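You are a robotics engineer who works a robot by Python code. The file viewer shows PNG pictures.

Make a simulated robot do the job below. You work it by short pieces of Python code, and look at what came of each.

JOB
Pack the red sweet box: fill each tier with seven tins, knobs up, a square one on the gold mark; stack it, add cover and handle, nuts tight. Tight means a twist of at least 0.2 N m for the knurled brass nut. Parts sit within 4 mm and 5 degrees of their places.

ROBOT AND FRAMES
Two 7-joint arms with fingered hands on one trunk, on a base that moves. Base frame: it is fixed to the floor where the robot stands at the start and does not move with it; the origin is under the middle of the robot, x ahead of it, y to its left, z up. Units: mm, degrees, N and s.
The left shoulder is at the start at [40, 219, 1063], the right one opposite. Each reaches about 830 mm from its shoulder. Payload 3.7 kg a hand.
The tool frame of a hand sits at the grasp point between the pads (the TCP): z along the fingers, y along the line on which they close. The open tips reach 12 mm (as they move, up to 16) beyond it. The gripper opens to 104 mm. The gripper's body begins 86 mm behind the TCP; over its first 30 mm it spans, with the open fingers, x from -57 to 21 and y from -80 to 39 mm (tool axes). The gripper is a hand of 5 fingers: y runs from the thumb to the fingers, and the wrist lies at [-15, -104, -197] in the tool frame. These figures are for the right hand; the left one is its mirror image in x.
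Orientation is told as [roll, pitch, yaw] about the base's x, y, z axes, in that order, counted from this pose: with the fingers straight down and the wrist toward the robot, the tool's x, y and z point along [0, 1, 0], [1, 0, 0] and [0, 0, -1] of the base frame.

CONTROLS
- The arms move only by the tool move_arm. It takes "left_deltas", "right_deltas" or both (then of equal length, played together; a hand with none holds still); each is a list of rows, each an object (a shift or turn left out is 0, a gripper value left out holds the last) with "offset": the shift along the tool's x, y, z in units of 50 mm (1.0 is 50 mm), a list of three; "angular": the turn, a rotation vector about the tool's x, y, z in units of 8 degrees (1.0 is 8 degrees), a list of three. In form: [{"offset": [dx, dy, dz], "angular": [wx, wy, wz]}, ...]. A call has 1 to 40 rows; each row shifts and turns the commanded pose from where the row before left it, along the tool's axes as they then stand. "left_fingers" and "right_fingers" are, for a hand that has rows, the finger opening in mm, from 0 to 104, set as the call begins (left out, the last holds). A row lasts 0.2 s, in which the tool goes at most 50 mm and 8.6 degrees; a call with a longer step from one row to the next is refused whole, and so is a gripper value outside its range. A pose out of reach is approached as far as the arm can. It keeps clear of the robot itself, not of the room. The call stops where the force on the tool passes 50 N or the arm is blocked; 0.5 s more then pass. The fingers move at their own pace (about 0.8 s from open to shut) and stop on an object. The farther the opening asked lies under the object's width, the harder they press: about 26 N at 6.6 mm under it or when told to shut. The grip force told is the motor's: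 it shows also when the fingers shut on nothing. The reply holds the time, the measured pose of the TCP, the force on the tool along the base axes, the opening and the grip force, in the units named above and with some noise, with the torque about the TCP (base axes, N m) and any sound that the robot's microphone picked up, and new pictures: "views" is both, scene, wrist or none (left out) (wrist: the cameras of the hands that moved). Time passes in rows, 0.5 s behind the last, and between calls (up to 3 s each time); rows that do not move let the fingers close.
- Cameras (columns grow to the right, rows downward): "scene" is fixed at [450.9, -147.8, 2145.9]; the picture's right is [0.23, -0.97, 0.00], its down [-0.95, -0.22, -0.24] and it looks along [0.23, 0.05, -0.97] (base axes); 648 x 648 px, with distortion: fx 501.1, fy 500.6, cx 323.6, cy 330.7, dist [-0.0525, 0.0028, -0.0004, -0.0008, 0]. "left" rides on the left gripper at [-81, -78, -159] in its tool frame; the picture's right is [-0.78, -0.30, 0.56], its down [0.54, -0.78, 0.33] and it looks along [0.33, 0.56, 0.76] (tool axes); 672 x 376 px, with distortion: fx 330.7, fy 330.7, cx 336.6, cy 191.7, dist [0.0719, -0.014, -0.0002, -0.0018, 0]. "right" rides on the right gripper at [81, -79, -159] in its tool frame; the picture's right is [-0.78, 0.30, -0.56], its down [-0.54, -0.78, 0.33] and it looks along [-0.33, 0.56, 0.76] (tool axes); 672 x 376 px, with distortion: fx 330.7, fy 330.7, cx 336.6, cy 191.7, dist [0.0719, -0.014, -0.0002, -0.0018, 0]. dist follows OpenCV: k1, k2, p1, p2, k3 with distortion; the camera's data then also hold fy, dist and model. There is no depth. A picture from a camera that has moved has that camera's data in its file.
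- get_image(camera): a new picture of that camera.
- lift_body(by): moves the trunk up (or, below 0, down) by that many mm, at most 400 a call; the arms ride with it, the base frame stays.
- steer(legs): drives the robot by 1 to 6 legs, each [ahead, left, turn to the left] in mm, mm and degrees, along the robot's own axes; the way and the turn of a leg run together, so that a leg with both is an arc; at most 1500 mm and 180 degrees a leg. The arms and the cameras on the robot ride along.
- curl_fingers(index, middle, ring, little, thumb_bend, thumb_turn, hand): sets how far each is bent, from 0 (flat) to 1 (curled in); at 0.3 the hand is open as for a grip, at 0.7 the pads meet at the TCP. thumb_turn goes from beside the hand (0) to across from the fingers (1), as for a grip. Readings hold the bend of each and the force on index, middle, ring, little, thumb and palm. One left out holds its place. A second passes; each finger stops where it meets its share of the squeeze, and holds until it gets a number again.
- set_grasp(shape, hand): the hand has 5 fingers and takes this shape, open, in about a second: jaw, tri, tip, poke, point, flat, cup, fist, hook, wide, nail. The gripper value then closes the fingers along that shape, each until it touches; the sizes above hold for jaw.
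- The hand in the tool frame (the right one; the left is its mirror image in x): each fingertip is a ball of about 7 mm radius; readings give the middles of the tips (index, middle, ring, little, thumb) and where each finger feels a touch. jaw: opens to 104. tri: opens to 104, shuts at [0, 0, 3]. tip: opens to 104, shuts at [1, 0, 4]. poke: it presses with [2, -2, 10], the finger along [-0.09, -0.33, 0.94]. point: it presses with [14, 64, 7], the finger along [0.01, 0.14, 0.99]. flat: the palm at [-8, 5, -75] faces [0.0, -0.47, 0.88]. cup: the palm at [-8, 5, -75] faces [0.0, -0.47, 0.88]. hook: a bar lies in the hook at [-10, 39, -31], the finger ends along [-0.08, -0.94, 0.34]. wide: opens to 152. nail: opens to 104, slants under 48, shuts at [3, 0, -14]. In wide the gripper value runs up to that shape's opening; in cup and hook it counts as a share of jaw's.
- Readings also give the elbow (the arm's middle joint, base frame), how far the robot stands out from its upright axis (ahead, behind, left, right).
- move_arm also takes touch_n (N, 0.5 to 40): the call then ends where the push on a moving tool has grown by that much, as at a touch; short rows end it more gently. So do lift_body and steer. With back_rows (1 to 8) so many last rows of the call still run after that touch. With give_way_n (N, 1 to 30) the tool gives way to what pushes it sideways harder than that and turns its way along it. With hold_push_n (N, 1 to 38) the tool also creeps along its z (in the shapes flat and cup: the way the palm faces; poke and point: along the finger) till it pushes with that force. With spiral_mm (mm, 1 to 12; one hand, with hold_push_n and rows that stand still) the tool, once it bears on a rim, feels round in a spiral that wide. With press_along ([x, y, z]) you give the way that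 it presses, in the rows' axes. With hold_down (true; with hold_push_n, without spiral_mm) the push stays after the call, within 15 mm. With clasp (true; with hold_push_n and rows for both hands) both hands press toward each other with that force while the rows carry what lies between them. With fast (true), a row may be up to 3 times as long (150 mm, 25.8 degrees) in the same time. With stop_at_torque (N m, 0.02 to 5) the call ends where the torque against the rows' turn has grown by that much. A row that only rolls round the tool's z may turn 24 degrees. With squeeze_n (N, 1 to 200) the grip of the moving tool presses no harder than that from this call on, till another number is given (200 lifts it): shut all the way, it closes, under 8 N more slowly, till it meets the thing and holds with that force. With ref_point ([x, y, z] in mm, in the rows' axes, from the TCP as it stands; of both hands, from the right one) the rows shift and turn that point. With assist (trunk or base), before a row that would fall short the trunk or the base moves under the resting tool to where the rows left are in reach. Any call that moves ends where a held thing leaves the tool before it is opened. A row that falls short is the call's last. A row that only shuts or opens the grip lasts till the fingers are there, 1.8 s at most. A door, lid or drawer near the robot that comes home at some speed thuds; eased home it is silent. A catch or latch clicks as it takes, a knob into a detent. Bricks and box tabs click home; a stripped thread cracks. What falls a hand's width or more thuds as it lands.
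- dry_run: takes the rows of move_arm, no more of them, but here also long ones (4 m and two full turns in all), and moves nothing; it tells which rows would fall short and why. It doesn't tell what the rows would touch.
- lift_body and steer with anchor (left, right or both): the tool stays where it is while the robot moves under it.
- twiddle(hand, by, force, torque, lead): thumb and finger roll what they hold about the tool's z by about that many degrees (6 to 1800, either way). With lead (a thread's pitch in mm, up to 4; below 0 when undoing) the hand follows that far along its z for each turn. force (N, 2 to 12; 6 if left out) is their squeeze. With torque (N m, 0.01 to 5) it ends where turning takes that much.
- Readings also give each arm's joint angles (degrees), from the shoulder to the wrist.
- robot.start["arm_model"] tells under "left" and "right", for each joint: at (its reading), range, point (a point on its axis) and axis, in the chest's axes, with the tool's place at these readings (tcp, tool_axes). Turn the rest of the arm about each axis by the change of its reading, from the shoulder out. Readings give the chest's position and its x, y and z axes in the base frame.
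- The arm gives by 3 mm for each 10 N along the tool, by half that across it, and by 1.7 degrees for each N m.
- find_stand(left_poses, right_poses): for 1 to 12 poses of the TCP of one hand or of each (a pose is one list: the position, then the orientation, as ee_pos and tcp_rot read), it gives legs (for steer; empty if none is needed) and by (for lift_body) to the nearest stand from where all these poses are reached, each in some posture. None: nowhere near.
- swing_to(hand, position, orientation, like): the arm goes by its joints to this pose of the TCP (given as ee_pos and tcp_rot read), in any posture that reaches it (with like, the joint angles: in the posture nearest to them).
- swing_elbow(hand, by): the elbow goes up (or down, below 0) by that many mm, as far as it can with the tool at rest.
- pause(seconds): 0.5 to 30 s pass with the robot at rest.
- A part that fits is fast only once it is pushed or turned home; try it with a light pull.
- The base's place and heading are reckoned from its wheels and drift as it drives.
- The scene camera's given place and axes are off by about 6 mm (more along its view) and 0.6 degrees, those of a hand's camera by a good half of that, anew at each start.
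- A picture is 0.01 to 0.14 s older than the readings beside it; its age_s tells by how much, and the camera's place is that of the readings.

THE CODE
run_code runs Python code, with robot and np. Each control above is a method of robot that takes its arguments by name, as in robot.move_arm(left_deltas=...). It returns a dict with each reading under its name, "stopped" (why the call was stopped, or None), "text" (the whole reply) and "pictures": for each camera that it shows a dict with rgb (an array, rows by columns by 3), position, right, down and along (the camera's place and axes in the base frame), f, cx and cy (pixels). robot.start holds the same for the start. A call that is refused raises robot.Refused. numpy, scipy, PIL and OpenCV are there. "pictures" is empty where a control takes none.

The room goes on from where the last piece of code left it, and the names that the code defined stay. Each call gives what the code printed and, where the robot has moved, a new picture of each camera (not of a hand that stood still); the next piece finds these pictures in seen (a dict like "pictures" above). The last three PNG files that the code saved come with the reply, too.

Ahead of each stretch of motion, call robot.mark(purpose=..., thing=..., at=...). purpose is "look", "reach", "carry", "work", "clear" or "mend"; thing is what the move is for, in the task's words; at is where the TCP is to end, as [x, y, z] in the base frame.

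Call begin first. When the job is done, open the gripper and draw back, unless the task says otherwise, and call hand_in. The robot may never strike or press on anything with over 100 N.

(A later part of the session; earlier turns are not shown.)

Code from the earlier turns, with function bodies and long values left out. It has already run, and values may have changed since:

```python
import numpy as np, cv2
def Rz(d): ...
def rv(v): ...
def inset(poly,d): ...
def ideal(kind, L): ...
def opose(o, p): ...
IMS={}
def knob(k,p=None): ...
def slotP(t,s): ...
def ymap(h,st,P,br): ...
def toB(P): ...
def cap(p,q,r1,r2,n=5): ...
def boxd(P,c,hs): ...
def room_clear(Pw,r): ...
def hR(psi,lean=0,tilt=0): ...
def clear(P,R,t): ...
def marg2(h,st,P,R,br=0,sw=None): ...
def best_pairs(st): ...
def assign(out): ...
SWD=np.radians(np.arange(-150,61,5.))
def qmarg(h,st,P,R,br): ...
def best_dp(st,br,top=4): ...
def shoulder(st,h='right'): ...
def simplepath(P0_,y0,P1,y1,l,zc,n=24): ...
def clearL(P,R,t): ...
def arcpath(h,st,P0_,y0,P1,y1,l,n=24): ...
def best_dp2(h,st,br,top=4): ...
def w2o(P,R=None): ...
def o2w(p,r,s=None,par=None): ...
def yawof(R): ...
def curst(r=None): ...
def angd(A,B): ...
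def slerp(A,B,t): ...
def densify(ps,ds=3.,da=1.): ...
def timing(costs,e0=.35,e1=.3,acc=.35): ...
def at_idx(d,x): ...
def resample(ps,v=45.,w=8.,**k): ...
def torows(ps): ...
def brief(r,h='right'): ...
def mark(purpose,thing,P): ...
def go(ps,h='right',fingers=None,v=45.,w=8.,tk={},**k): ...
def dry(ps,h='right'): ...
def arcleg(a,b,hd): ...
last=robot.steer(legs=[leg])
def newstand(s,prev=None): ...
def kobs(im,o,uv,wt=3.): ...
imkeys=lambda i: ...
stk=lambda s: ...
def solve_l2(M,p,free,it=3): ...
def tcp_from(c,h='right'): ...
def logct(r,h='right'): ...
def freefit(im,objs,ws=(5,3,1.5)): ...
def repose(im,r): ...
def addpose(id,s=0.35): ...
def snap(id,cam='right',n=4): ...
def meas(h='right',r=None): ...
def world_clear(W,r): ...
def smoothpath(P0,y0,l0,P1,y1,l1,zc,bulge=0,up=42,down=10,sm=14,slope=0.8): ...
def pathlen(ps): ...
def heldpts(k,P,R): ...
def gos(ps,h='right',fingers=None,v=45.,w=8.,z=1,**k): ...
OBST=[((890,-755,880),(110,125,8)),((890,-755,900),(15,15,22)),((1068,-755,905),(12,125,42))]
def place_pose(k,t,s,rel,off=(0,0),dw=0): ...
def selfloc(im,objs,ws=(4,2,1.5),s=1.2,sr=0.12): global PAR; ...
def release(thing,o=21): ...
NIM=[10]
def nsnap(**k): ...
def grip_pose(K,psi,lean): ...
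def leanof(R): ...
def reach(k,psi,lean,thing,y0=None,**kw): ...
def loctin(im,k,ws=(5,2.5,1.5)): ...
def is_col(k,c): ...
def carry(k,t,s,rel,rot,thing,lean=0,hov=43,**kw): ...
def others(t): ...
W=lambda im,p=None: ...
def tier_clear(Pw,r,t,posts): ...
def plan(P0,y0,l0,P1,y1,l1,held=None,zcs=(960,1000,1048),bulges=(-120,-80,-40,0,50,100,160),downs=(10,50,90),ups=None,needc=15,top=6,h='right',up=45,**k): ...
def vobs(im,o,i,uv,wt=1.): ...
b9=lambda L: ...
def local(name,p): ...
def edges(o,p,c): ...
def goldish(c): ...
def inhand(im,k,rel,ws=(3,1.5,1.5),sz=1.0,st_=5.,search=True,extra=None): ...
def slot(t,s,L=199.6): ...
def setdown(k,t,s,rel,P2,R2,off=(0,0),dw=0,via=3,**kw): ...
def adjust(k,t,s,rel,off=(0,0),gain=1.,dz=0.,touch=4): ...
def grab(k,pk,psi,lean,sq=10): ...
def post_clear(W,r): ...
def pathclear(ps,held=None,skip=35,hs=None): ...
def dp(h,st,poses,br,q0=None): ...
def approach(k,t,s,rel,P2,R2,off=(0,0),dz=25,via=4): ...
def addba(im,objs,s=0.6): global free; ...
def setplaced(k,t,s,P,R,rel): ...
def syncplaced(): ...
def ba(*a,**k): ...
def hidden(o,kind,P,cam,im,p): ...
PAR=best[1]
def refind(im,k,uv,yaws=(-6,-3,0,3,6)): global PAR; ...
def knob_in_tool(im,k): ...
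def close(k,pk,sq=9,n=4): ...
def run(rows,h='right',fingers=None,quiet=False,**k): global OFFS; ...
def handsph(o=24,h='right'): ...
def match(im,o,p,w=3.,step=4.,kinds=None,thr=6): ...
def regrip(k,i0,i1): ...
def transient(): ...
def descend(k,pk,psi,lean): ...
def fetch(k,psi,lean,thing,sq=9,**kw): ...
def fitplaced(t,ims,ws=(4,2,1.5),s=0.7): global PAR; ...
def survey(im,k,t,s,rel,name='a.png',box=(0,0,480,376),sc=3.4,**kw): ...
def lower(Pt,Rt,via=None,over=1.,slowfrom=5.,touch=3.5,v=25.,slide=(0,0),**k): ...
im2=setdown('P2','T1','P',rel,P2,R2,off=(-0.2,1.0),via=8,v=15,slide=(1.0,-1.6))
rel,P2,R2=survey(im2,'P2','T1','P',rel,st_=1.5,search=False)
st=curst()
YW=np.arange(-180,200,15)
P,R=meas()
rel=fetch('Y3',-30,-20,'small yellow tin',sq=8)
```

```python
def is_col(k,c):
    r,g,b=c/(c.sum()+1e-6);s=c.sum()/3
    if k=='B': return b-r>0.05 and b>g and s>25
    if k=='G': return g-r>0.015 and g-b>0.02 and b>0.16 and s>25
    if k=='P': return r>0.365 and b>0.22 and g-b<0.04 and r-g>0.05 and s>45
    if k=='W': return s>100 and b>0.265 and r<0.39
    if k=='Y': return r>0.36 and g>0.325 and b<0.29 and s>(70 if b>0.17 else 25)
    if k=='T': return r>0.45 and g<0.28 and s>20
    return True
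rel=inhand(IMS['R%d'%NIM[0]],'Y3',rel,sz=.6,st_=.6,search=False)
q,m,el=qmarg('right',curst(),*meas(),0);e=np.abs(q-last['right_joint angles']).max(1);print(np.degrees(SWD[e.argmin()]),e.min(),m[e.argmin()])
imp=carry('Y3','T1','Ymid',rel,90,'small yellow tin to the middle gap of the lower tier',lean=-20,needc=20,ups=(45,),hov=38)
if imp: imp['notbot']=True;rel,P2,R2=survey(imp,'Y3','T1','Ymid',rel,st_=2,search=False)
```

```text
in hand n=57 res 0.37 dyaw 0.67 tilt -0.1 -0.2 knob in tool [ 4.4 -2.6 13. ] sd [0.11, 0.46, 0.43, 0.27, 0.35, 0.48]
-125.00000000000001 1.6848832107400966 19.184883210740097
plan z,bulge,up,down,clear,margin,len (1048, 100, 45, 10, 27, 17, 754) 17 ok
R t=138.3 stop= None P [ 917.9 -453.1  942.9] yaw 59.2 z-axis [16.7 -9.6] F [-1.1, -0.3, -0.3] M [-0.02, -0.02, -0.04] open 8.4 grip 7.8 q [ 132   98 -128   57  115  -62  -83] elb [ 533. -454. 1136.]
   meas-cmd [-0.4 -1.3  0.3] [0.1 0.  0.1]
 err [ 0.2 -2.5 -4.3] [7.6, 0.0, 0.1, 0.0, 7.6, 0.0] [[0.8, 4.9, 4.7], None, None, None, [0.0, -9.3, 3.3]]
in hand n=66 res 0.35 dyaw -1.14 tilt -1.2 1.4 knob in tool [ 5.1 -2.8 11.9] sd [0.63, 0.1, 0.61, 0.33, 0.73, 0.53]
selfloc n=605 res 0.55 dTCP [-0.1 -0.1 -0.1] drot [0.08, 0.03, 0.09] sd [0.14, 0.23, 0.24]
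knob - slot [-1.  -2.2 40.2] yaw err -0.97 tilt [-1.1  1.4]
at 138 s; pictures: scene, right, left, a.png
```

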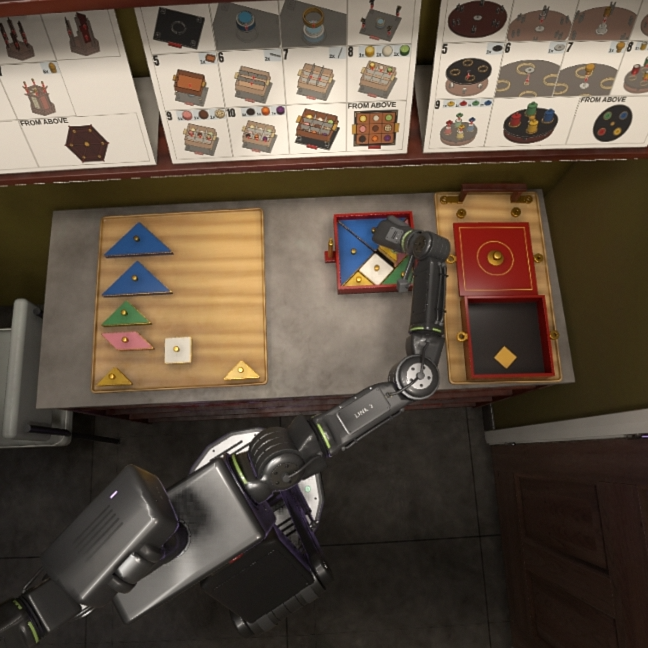

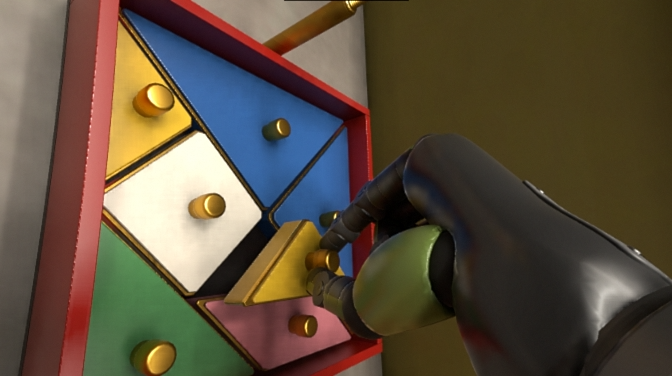

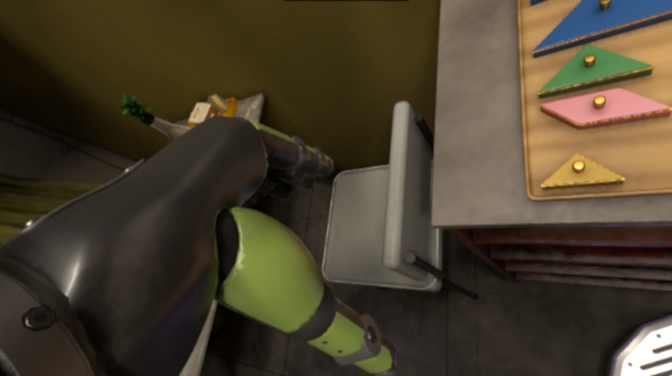

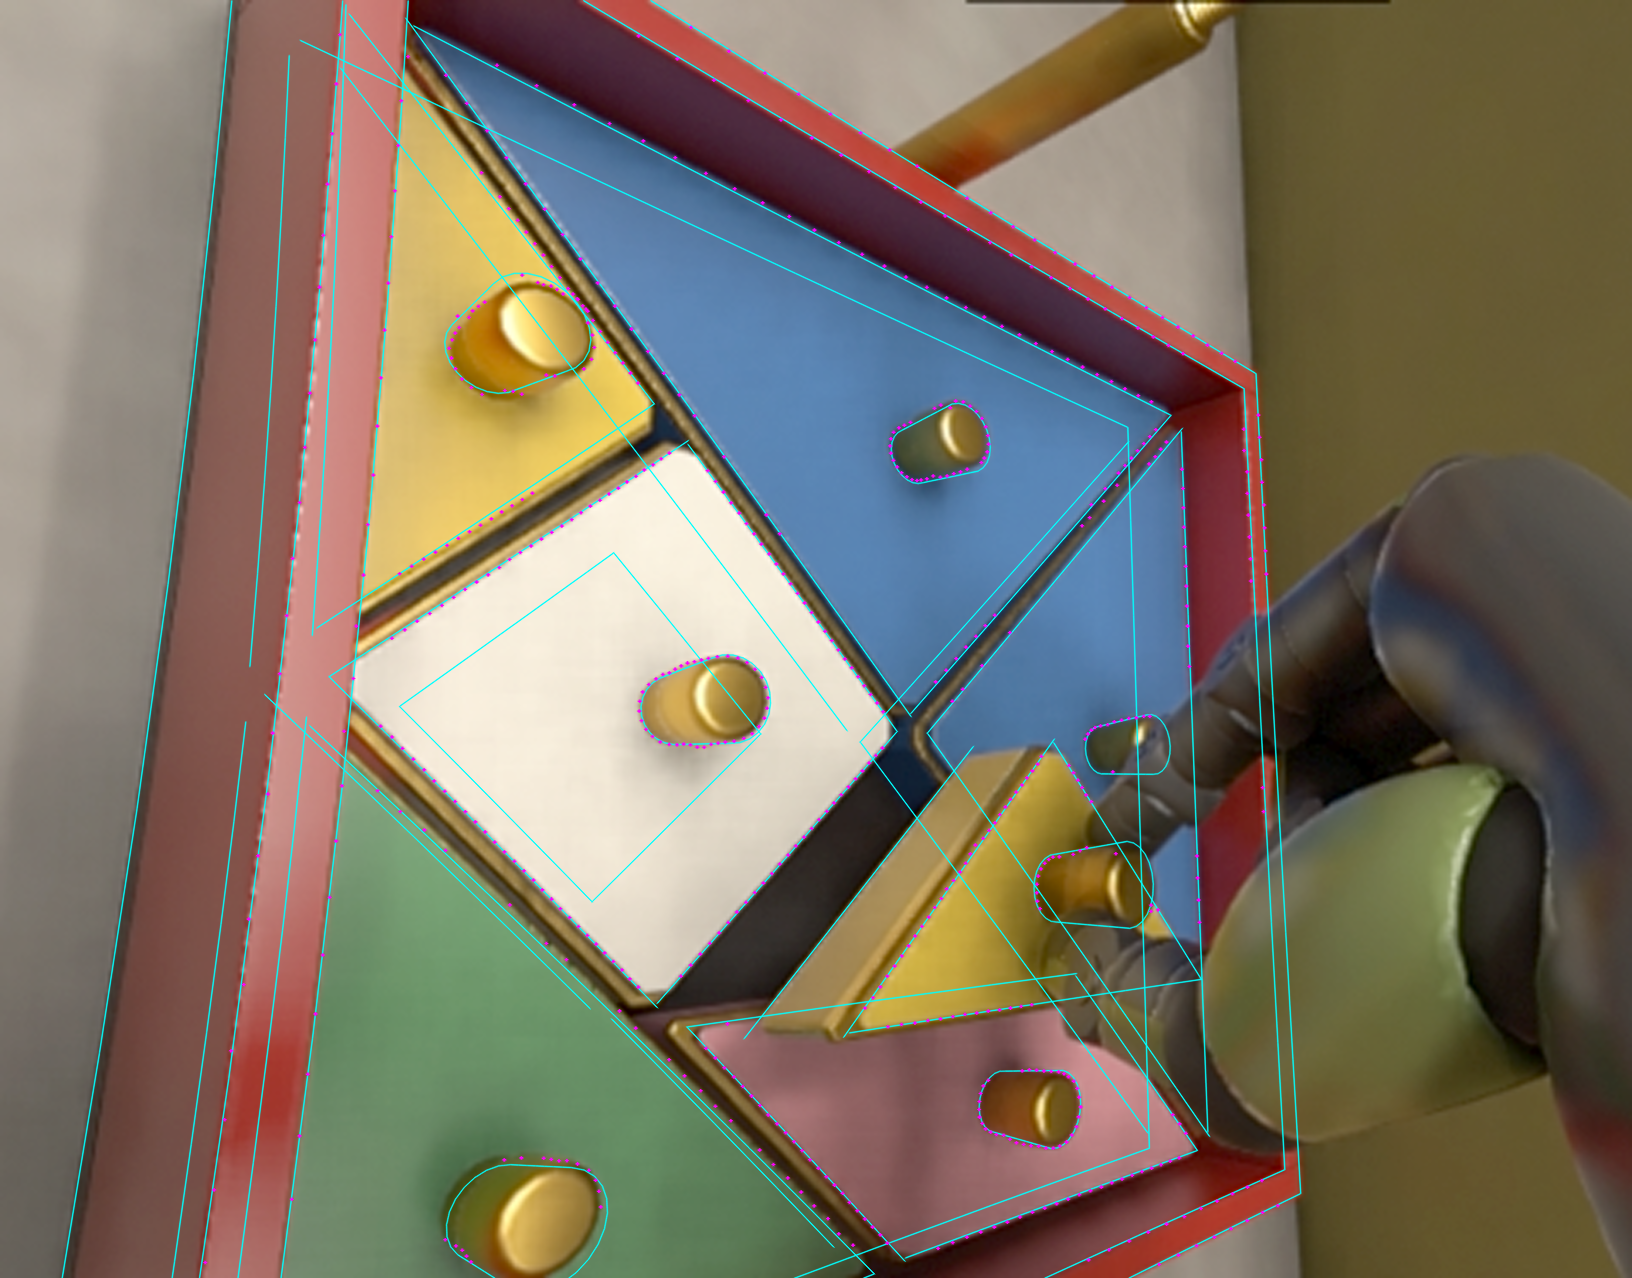

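```python
def segd(P,A,B):
    d=B-A;t=np.clip(((P-A)@d)/(d@d),0,1);return np.linalg.norm(P-A-t[:,None]*d,axis=1)
def polyof(kind,c,w,ins=1.3):
    V=inset(ideal(kind,PAR['L']),ins);out=[]
    for i in range(len(V)):
        for j in(i-1,(i+1)%len(V)): e=V[j]-V[i];out.append(V[i]+e/np.linalg.norm(e)*3)
    return np.array(out)@Rz(w)[:2,:2].T+c[:2]
def sep(A,B):
    best=-1e9
    for X,Y in((A,B),(B,A)):
        for i in range(len(X)):
            e=X[(i+1)%len(X)]-X[i];n=np.array([e[1],-e[0]])/np.linalg.norm(e);best=max(best,((Y-X[i])@n).min())
    return best
def gaps(kind,t,s,x):
    Ks,ws=slot(t,s);w=ws+x[2];c=Ks+[x[0],x[1],0]-Rz(w)@[PAR['ko'+kind],0,0];A=polyof(kind,c,w);Rt,ct=opose(t,PAR);l=(A-ct[:2])@Rt[:2,:2]
    g=[PAR['wi']-l[:,0].max(),PAR['wi']+l[:,0].min(),PAR['wi']-l[:,1].max(),PAR['wi']+l[:,1].min()]
    return np.array(g+[sep(A,polyof(o[0],np.array([PAR[o+'.a'],PAR[o+'.b']]),PAR[o+'.w'])) for o in others(t)])
from scipy.optimize import minimize
def bestoff(kind,t,s):
    o=minimize(lambda x:np.log(np.exp(-2*gaps(kind,t,s,x)).sum())/2+0.04*(x[0]**2+x[1]**2),[0,0,0],method='Nelder-Mead',options=dict(initial_simplex=np.r_[[[0,0,0]],np.eye(3)]));g=gaps(kind,t,s,o.x);print('best offset',o.x,'gaps',g[g<8]);return o.x
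p_,M_=fitplaced('T1',[imp,IMS['R%d'%(NIM[0]-4)],IMS['R%d'%(NIM[0]-5)],IMS['R25']])
rel,P2,R2=survey(imp,'Y3','T1','Ymid',rel,st_=2,search=False)
x=bestoff('Y','T1','Ymid')
im2=approach('Y3','T1','Ymid',rel,P2,R2,off=x[:2],dz=24,via=5);im2['notbot']=True
rel,P2,R2=survey(im2,'Y3','T1','Ymid',rel,st_=1.5,search=False)
```

```text
W [0.7 0.3] yaw -0.43 sd 0.07 0.12 0.10
   Bfar [1.6 0.3] yaw 0.10 sd 0.09 0.14 0.08
   Bleft [0.7 0.5] yaw -0.32 sd 0.09 0.12 0.08
   G [-0.5  1.5] yaw 0.17 sd 0.15 0.18 0.12
   Ynear [-0.4  1. ] yaw -0.43 sd 0.10 0.15 0.24
   P [0.7 0.3] yaw -0.60 sd 0.27 0.17 0.18
   res 0.34 1636 {'R40': [0.0, 0.1, 0.0], 'R36': [0.3, 0.1, 0.1], 'R35': [0.7, 1.0, 0.1], 'R25': [-0.5, 0.2, 0.2]}
in hand n=65 res 0.32 dyaw -0.32 tilt -1.2 2.1 knob in tool [ 5.6 -3.2 11.1] sd [0.68, 0.1, 0.62, 0.33, 0.77, 0.65]
selfloc n=655 res 0.24 dTCP [-0.1  0.1 -0. ] drot [-0.01, 0.05, 0.01] sd [0.13, 0.2, 0.2]
knob - slot [-1.7 -2.  41. ] yaw err -1.34 tilt [-1.2  2.1]
best offset [ 1.1  0.8 -0.6] gaps [2.7 2.9 7.2 2.6]
to [  2.4   2.6 -16.9] turn 2.8 hand clear at end 39.6
R t=139.8 stop= None P [ 919.7 -451.4  927.1] yaw 60.5 z-axis [18.8 -7.8] F [-0.9, 0.1, -0.4] M [0.0, 0.0, 0.02] open 8.4 grip 8.0 q [ 124   97 -127   57  124  -57  -89] elb [ 529. -457. 1134.]
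   meas-cmd [-1.  -2.3  1.4] [0.4 0.1 0.1]
 at [-0.5 -1.   1.1]
in hand n=65 res 0.31 dyaw -0.30 tilt 0.2 0.6 knob in tool [ 5.7 -3.5 10.7] sd [0.67, 0.1, 0.59, 0.32, 0.7, 0.57]
selfloc n=608 res 0.27 dTCP [-0.2  1.3 -0.2] drot [-0.2, -0.02, -0.05] sd [0.11, 0.18, 0.19]
knob - slot [ 0.1  1.  25.3] yaw err -0.45 tilt [-0.   0.6]
at 140 s; pictures: scene, right, a.png
```

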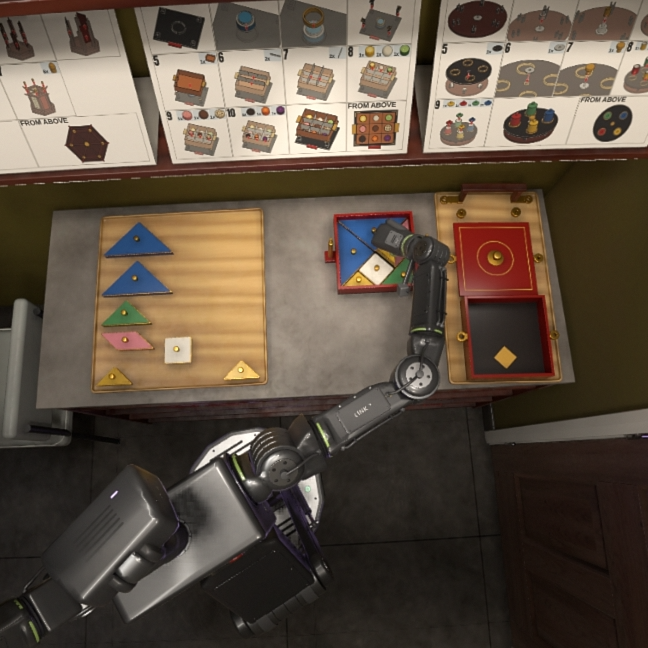

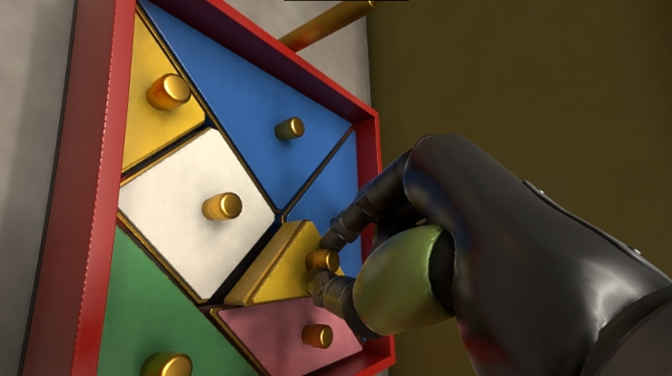

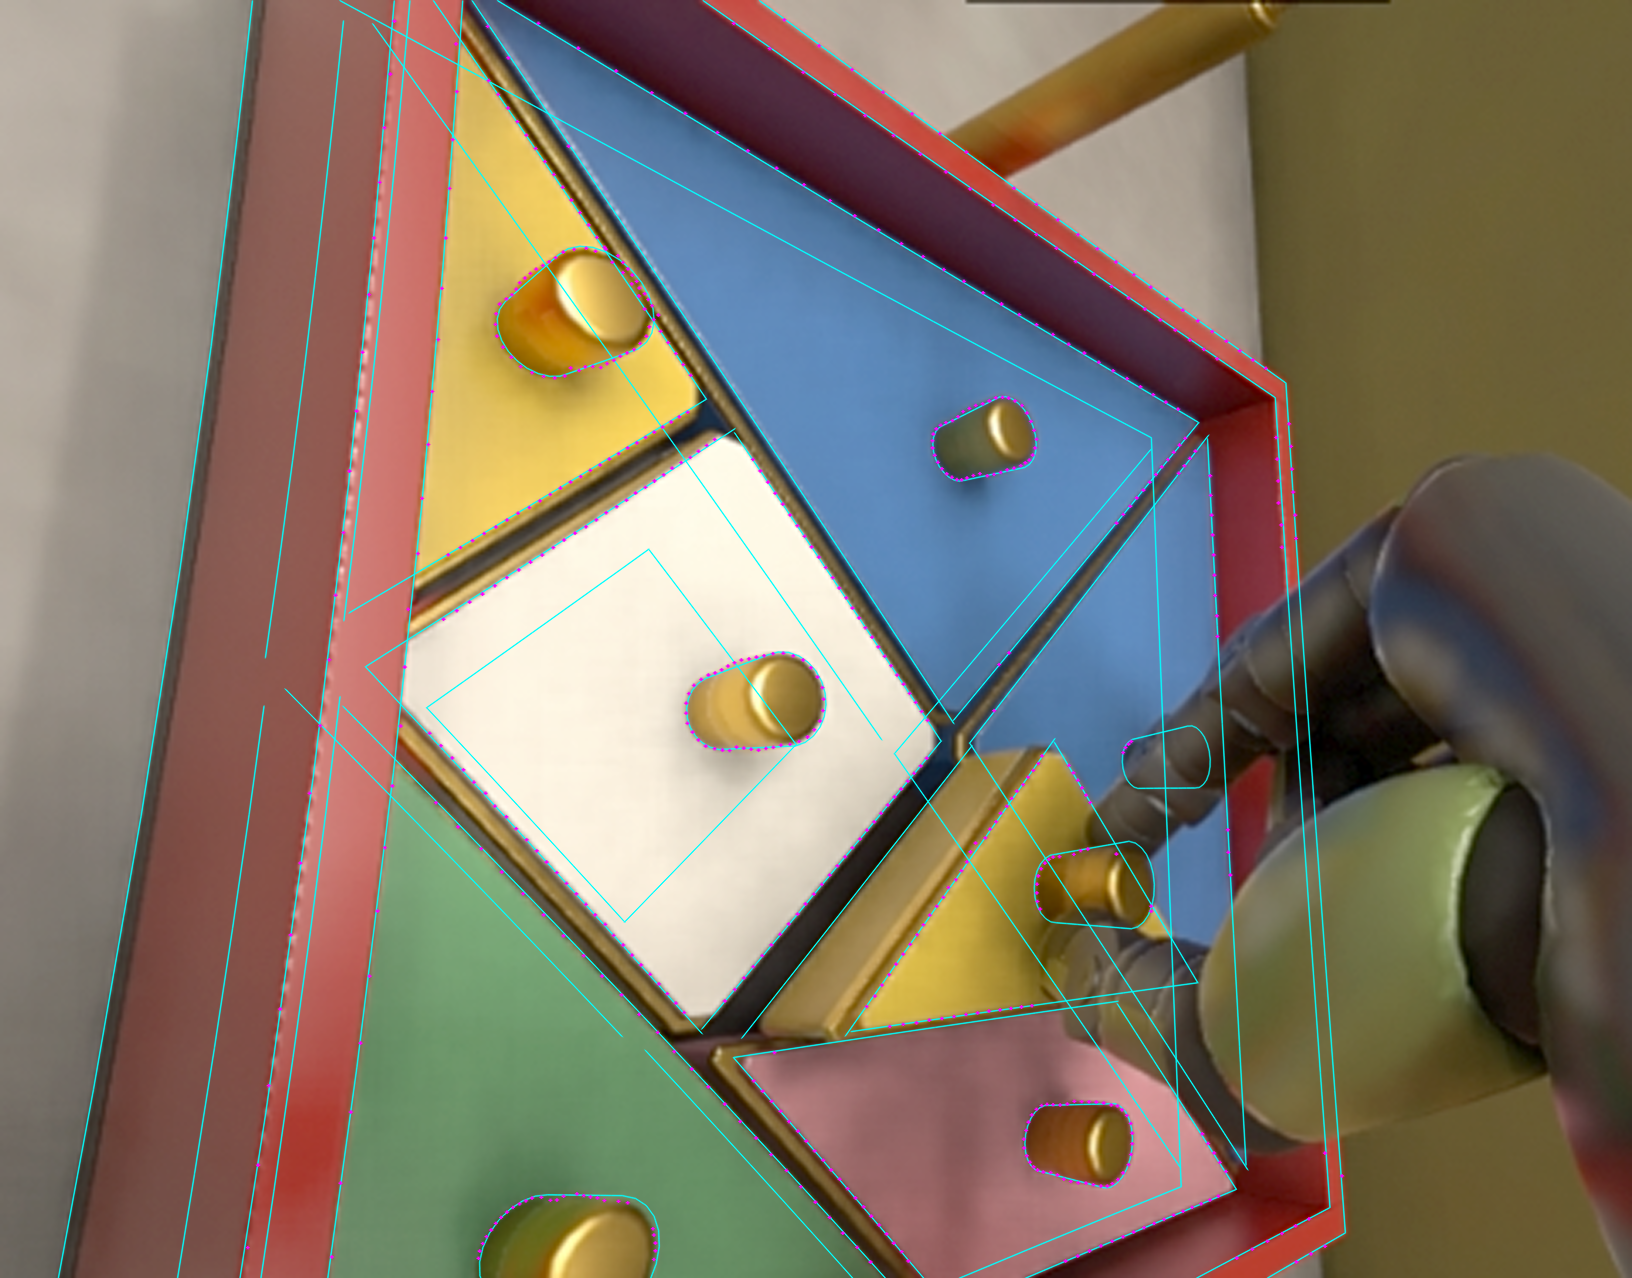

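```python
def griprel(k,im):
    P,R=meas(r=im['r']);Rw,t=opose(k,PAR);return inhand(im,k,(R.T@(t-P),R.T@Rw),sz=0.3,st_=0.4,search=False)
print([(k,meas(r=v['r'])[0].round()) for k,v in IMS.items() if k[0]=='R' and len(k)>2 and int(k[1:])>35])
relg=griprel('Y3',IMS['R39'])
rel,P2,R2=survey(im2,'Y3','T1','Ymid',relg,st_=1.5,sz=0.25,search=False,box=(200,180,420,340),sc=7)
```

```text
[('R36', array([ 944., -499.,  902.])), ('R37', array([607.,  44., 929.])), ('R38', array([605.,  45., 901.])), ('R39', array([605.,  46., 902.])), ('R40', array([ 918., -453.,  943.])), ('R41', array([ 920., -451.,  927.]))]
in hand n=57 res 0.37 dyaw 0.59 tilt -0.2 -0.1 knob in tool [ 4.2 -2.4 13.5] sd [0.1, 0.3, 0.26, 0.24, 0.28, 0.35]
in hand n=66 res 0.31 dyaw -0.99 tilt 0.6 -1.2 knob in tool [ 4.5 -2.4 13.3] sd [0.33, 0.1, 0.24, 0.28, 0.68, 0.46]
selfloc n=608 res 0.27 dTCP [-0.2  1.3 -0.2] drot [-0.2, -0.02, -0.05] sd [0.11, 0.18, 0.19]
knob - slot [ 2.4  1.  23.3] yaw err 0.40 tilt [ 0.4 -1.2]
at 140 s; pictures: a.png
```

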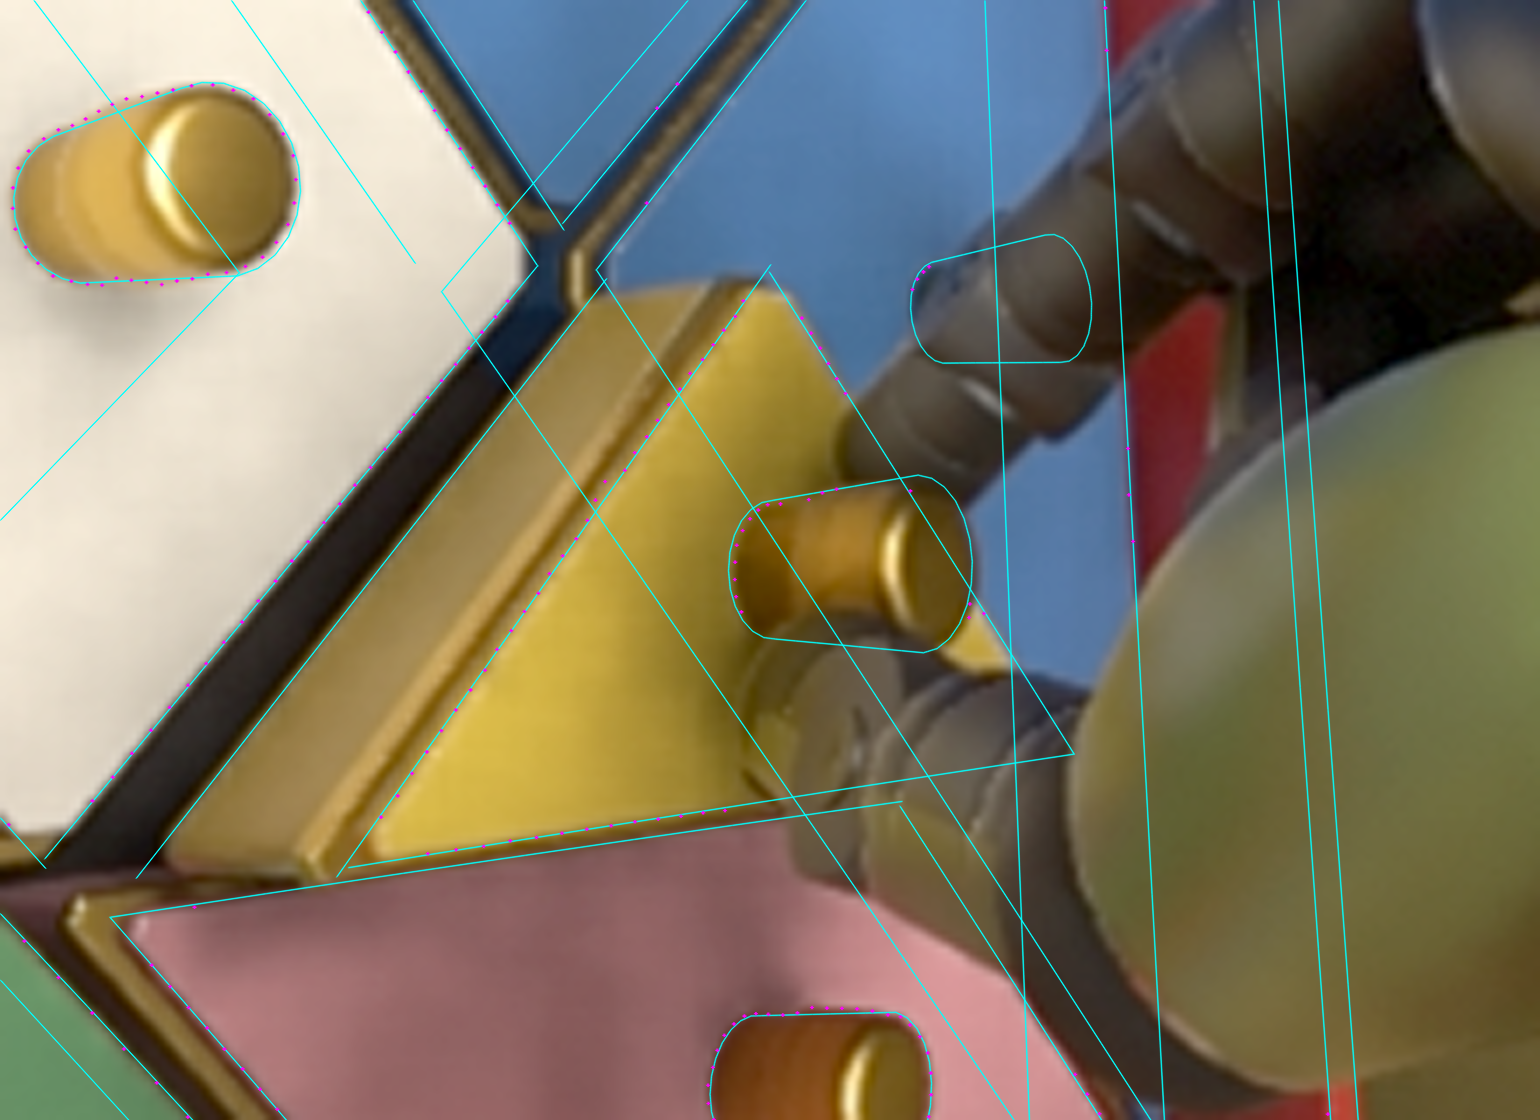

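```python
import inspect
im2=setdown('Y3','T1','Ymid',rel,P2,R2,off=(1.1,0.8),dw=-0.5,via=0,v=8); im2['notbot']=True
rel,P2,R2=survey(im2,'Y3','T1','Ymid',relg,st_=1.5,sz=0.25,search=False)
```

```text
to [ -1.   -0.1 -23.3] turn 1.5 hand clear 39.9
R t=141.9 stop= None P [ 919.  -451.4  902.7] yaw 59.6 z-axis [17.8 -8.8] F [-0.7, -0.3, 2.0] M [0.01, 0.01, -0.02] open 8.4 grip 7.7 q [ 120   96 -131   56  130  -52  -91] elb [ 534. -450. 1143.]
   meas-cmd [-0.7 -1.9  1.3] [ 0.  -0.   0.1]
 at [ 0.3  0.2 -1.1] [7.7, 0.0, 0.0, 0.1, 7.9, 0.0]
in hand n=64 res 0.21 dyaw -0.96 tilt 0.7 -0.9 knob in tool [ 4.1 -2.1 13.4] sd [0.3, 0.11, 0.24, 0.28, 0.67, 0.38]
selfloc n=533 res 0.29 dTCP [-0.2  1.4  0.5] drot [-0.1, -0.08, -0.08] sd [0.09, 0.15, 0.18]
knob - slot [ 2.   1.1 -0.4] yaw err -0.52 tilt [ 0.6 -1. ]
at 142 s; pictures: scene, right, a.png
```

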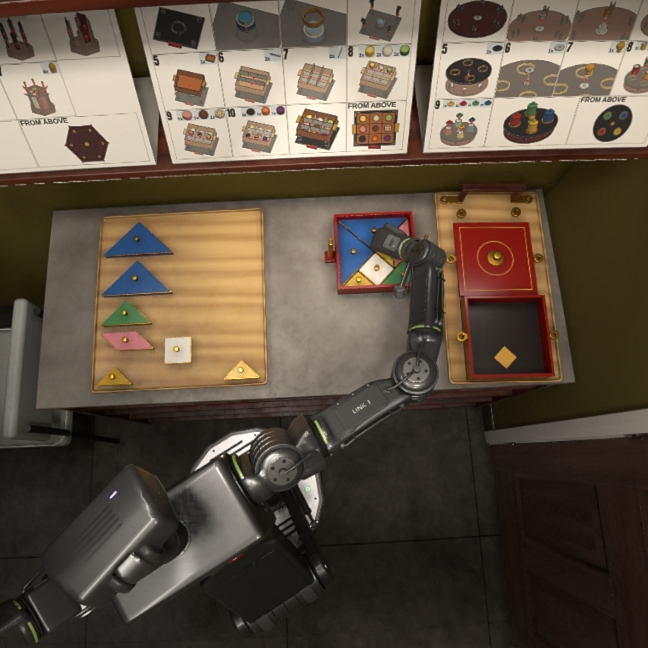

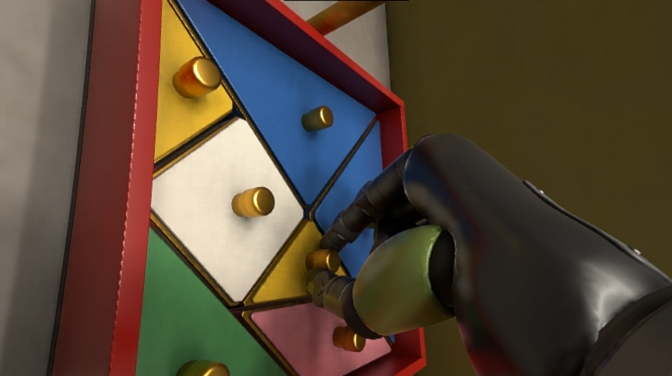

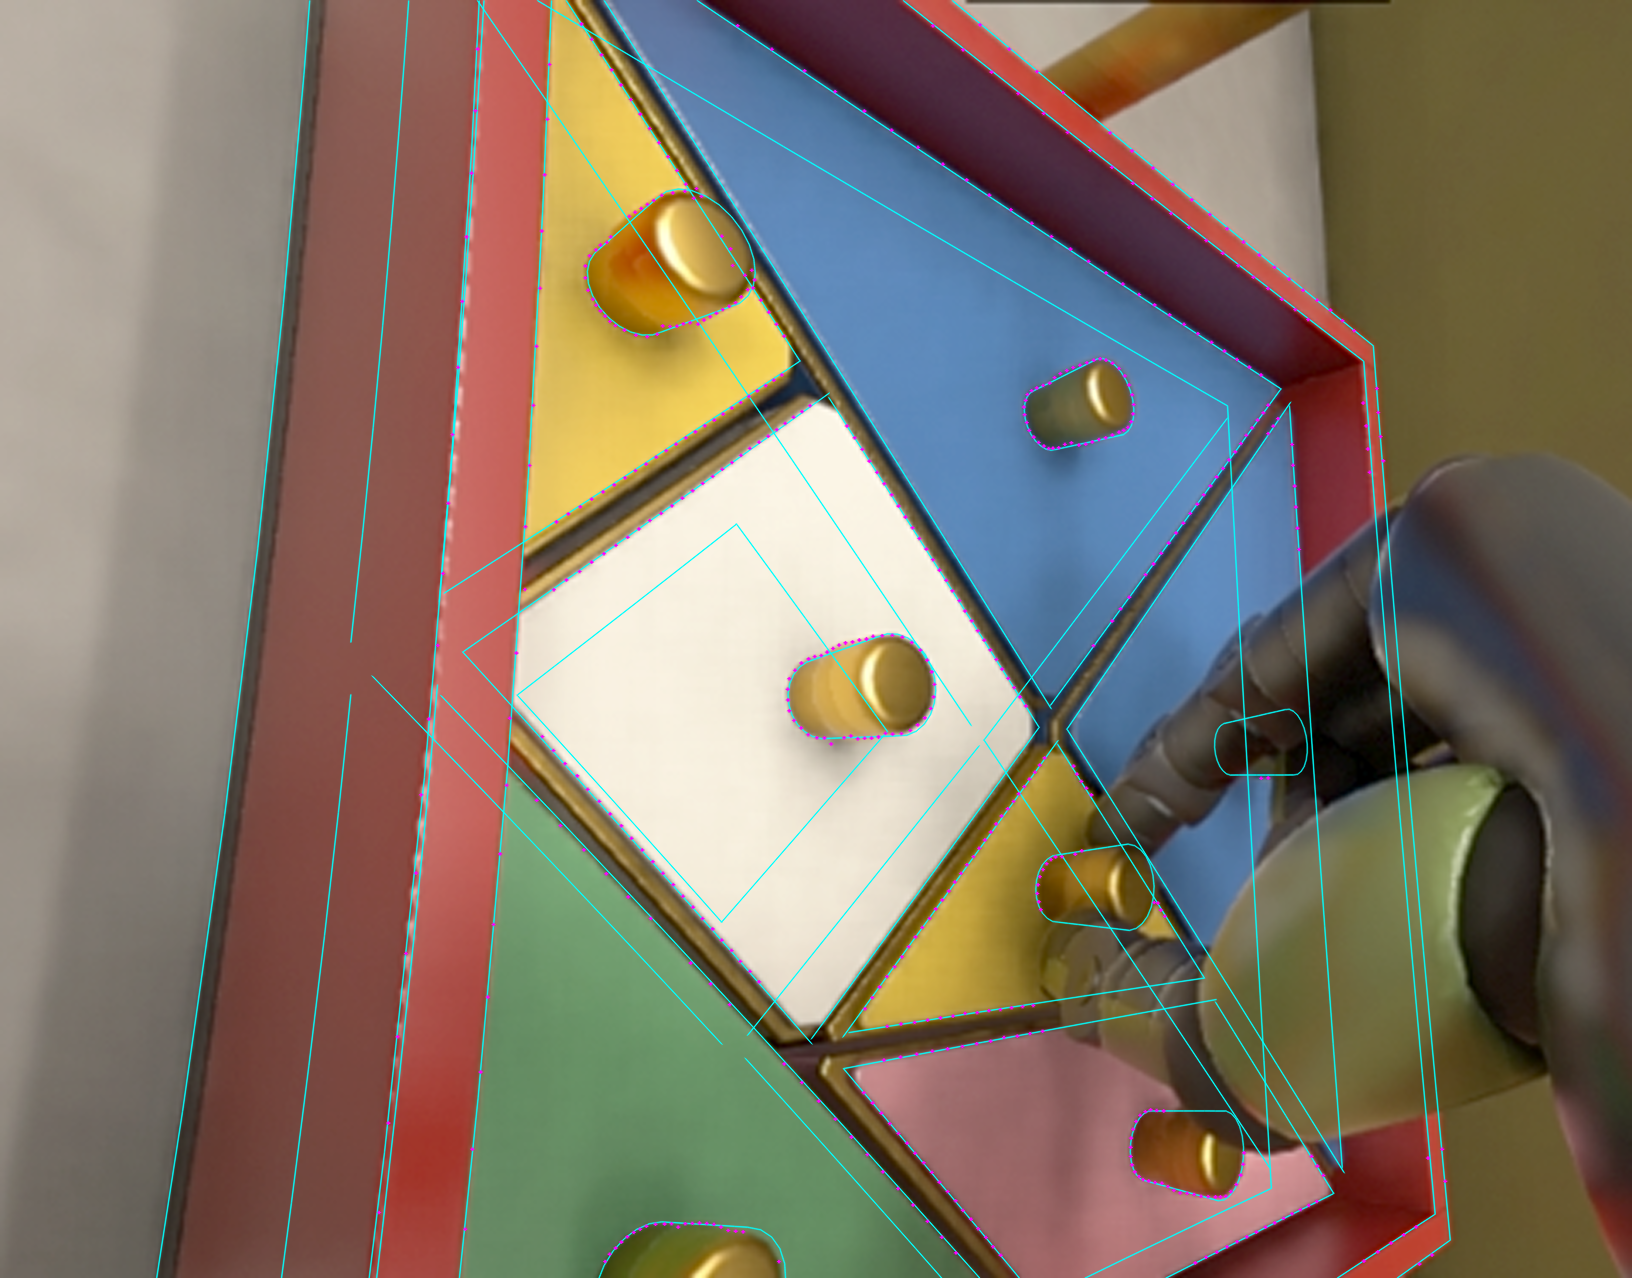

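```python
setplaced('Y3','T1','Ymid',P2,R2,rel)
release('small yellow tin',17)
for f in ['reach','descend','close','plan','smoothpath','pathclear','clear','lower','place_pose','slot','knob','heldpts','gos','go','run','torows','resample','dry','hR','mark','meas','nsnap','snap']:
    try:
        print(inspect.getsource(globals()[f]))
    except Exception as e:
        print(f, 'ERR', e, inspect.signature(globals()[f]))
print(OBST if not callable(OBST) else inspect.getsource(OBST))
```

```text
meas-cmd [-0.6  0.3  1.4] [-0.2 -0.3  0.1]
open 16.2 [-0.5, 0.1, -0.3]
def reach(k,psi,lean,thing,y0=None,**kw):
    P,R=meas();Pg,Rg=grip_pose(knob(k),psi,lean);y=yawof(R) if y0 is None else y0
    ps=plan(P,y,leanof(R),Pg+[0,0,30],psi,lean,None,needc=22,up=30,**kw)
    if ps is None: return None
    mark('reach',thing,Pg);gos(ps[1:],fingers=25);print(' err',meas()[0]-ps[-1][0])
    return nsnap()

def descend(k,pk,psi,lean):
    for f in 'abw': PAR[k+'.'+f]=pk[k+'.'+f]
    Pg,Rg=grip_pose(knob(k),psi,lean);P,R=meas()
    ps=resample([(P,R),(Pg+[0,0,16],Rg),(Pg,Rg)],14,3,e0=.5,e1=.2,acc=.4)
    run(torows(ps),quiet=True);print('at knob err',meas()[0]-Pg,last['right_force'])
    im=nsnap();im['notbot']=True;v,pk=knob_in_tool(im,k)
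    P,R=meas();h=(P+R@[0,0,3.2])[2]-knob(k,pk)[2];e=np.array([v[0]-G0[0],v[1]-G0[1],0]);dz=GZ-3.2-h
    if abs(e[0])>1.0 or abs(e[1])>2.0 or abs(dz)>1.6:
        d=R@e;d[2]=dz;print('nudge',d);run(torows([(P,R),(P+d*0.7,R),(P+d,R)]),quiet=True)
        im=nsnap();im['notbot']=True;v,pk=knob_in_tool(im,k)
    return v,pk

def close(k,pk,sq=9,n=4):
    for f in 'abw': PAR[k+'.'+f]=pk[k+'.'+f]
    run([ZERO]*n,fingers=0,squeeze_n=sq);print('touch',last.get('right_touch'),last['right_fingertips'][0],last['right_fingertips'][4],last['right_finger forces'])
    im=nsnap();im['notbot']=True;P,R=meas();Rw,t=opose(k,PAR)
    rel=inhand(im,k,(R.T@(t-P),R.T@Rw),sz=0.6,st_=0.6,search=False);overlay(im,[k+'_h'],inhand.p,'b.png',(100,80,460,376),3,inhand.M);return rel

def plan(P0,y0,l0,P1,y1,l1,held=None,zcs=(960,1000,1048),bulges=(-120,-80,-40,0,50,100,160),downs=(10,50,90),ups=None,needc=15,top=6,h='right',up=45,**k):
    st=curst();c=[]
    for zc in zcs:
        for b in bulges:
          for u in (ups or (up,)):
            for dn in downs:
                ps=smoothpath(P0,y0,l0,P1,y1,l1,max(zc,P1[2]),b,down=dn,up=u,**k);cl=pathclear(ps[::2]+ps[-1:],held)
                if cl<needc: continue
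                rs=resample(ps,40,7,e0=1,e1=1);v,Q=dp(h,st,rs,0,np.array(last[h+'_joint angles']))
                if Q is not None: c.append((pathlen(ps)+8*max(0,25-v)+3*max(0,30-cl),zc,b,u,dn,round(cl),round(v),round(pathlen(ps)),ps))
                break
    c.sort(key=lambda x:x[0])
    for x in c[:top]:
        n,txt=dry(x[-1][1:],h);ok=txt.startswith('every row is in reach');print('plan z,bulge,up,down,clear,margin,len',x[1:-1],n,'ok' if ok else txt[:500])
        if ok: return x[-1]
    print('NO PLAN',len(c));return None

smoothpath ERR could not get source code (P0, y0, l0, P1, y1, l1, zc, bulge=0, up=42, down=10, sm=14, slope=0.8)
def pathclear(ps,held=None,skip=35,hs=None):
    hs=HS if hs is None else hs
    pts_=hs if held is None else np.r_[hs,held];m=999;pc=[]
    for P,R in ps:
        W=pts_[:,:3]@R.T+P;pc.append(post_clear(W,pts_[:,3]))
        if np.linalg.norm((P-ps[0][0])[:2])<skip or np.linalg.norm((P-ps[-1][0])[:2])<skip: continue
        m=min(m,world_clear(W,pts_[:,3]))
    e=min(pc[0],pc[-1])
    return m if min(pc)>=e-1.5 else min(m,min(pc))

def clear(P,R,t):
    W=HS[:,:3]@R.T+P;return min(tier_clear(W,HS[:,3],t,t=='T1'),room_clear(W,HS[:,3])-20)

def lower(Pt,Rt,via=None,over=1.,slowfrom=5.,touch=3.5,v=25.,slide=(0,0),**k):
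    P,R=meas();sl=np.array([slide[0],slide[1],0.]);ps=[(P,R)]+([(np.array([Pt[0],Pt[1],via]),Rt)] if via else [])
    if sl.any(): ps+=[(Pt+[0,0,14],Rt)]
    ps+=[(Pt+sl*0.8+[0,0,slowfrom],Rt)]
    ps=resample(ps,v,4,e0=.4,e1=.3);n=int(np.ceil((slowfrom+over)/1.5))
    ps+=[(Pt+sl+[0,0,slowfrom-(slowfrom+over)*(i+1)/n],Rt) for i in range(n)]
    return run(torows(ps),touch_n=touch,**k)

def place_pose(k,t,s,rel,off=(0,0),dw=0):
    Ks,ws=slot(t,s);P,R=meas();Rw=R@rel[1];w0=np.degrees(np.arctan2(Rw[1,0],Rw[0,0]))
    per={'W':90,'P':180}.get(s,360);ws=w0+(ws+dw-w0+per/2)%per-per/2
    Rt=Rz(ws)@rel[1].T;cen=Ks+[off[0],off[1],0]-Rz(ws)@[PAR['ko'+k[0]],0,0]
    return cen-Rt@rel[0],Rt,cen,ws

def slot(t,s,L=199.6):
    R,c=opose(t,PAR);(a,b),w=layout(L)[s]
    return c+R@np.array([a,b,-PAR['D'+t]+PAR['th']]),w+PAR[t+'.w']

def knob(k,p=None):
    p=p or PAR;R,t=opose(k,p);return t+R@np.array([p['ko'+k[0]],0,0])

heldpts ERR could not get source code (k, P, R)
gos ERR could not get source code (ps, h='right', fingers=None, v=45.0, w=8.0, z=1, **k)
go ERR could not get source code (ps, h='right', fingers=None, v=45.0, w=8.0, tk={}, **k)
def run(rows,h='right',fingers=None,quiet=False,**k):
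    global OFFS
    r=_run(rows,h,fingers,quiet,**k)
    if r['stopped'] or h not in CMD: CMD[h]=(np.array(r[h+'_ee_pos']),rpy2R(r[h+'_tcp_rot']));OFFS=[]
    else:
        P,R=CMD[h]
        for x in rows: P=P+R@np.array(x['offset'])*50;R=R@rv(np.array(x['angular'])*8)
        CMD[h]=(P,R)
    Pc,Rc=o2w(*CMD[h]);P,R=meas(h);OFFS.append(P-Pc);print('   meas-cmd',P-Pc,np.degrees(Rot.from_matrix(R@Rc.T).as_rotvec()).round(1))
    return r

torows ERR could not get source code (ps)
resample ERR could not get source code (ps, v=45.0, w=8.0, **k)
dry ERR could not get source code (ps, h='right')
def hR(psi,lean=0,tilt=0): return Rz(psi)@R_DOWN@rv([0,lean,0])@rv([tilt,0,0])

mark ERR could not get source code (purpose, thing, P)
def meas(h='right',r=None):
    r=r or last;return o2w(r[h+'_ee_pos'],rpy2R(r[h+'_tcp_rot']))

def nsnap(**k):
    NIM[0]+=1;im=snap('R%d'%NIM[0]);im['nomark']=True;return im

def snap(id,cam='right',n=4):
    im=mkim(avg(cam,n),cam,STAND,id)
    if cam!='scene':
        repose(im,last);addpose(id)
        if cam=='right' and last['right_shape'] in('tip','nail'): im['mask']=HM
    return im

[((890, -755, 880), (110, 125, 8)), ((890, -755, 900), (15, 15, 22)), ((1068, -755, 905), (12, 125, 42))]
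at 144 s; pictures: scene, right
```

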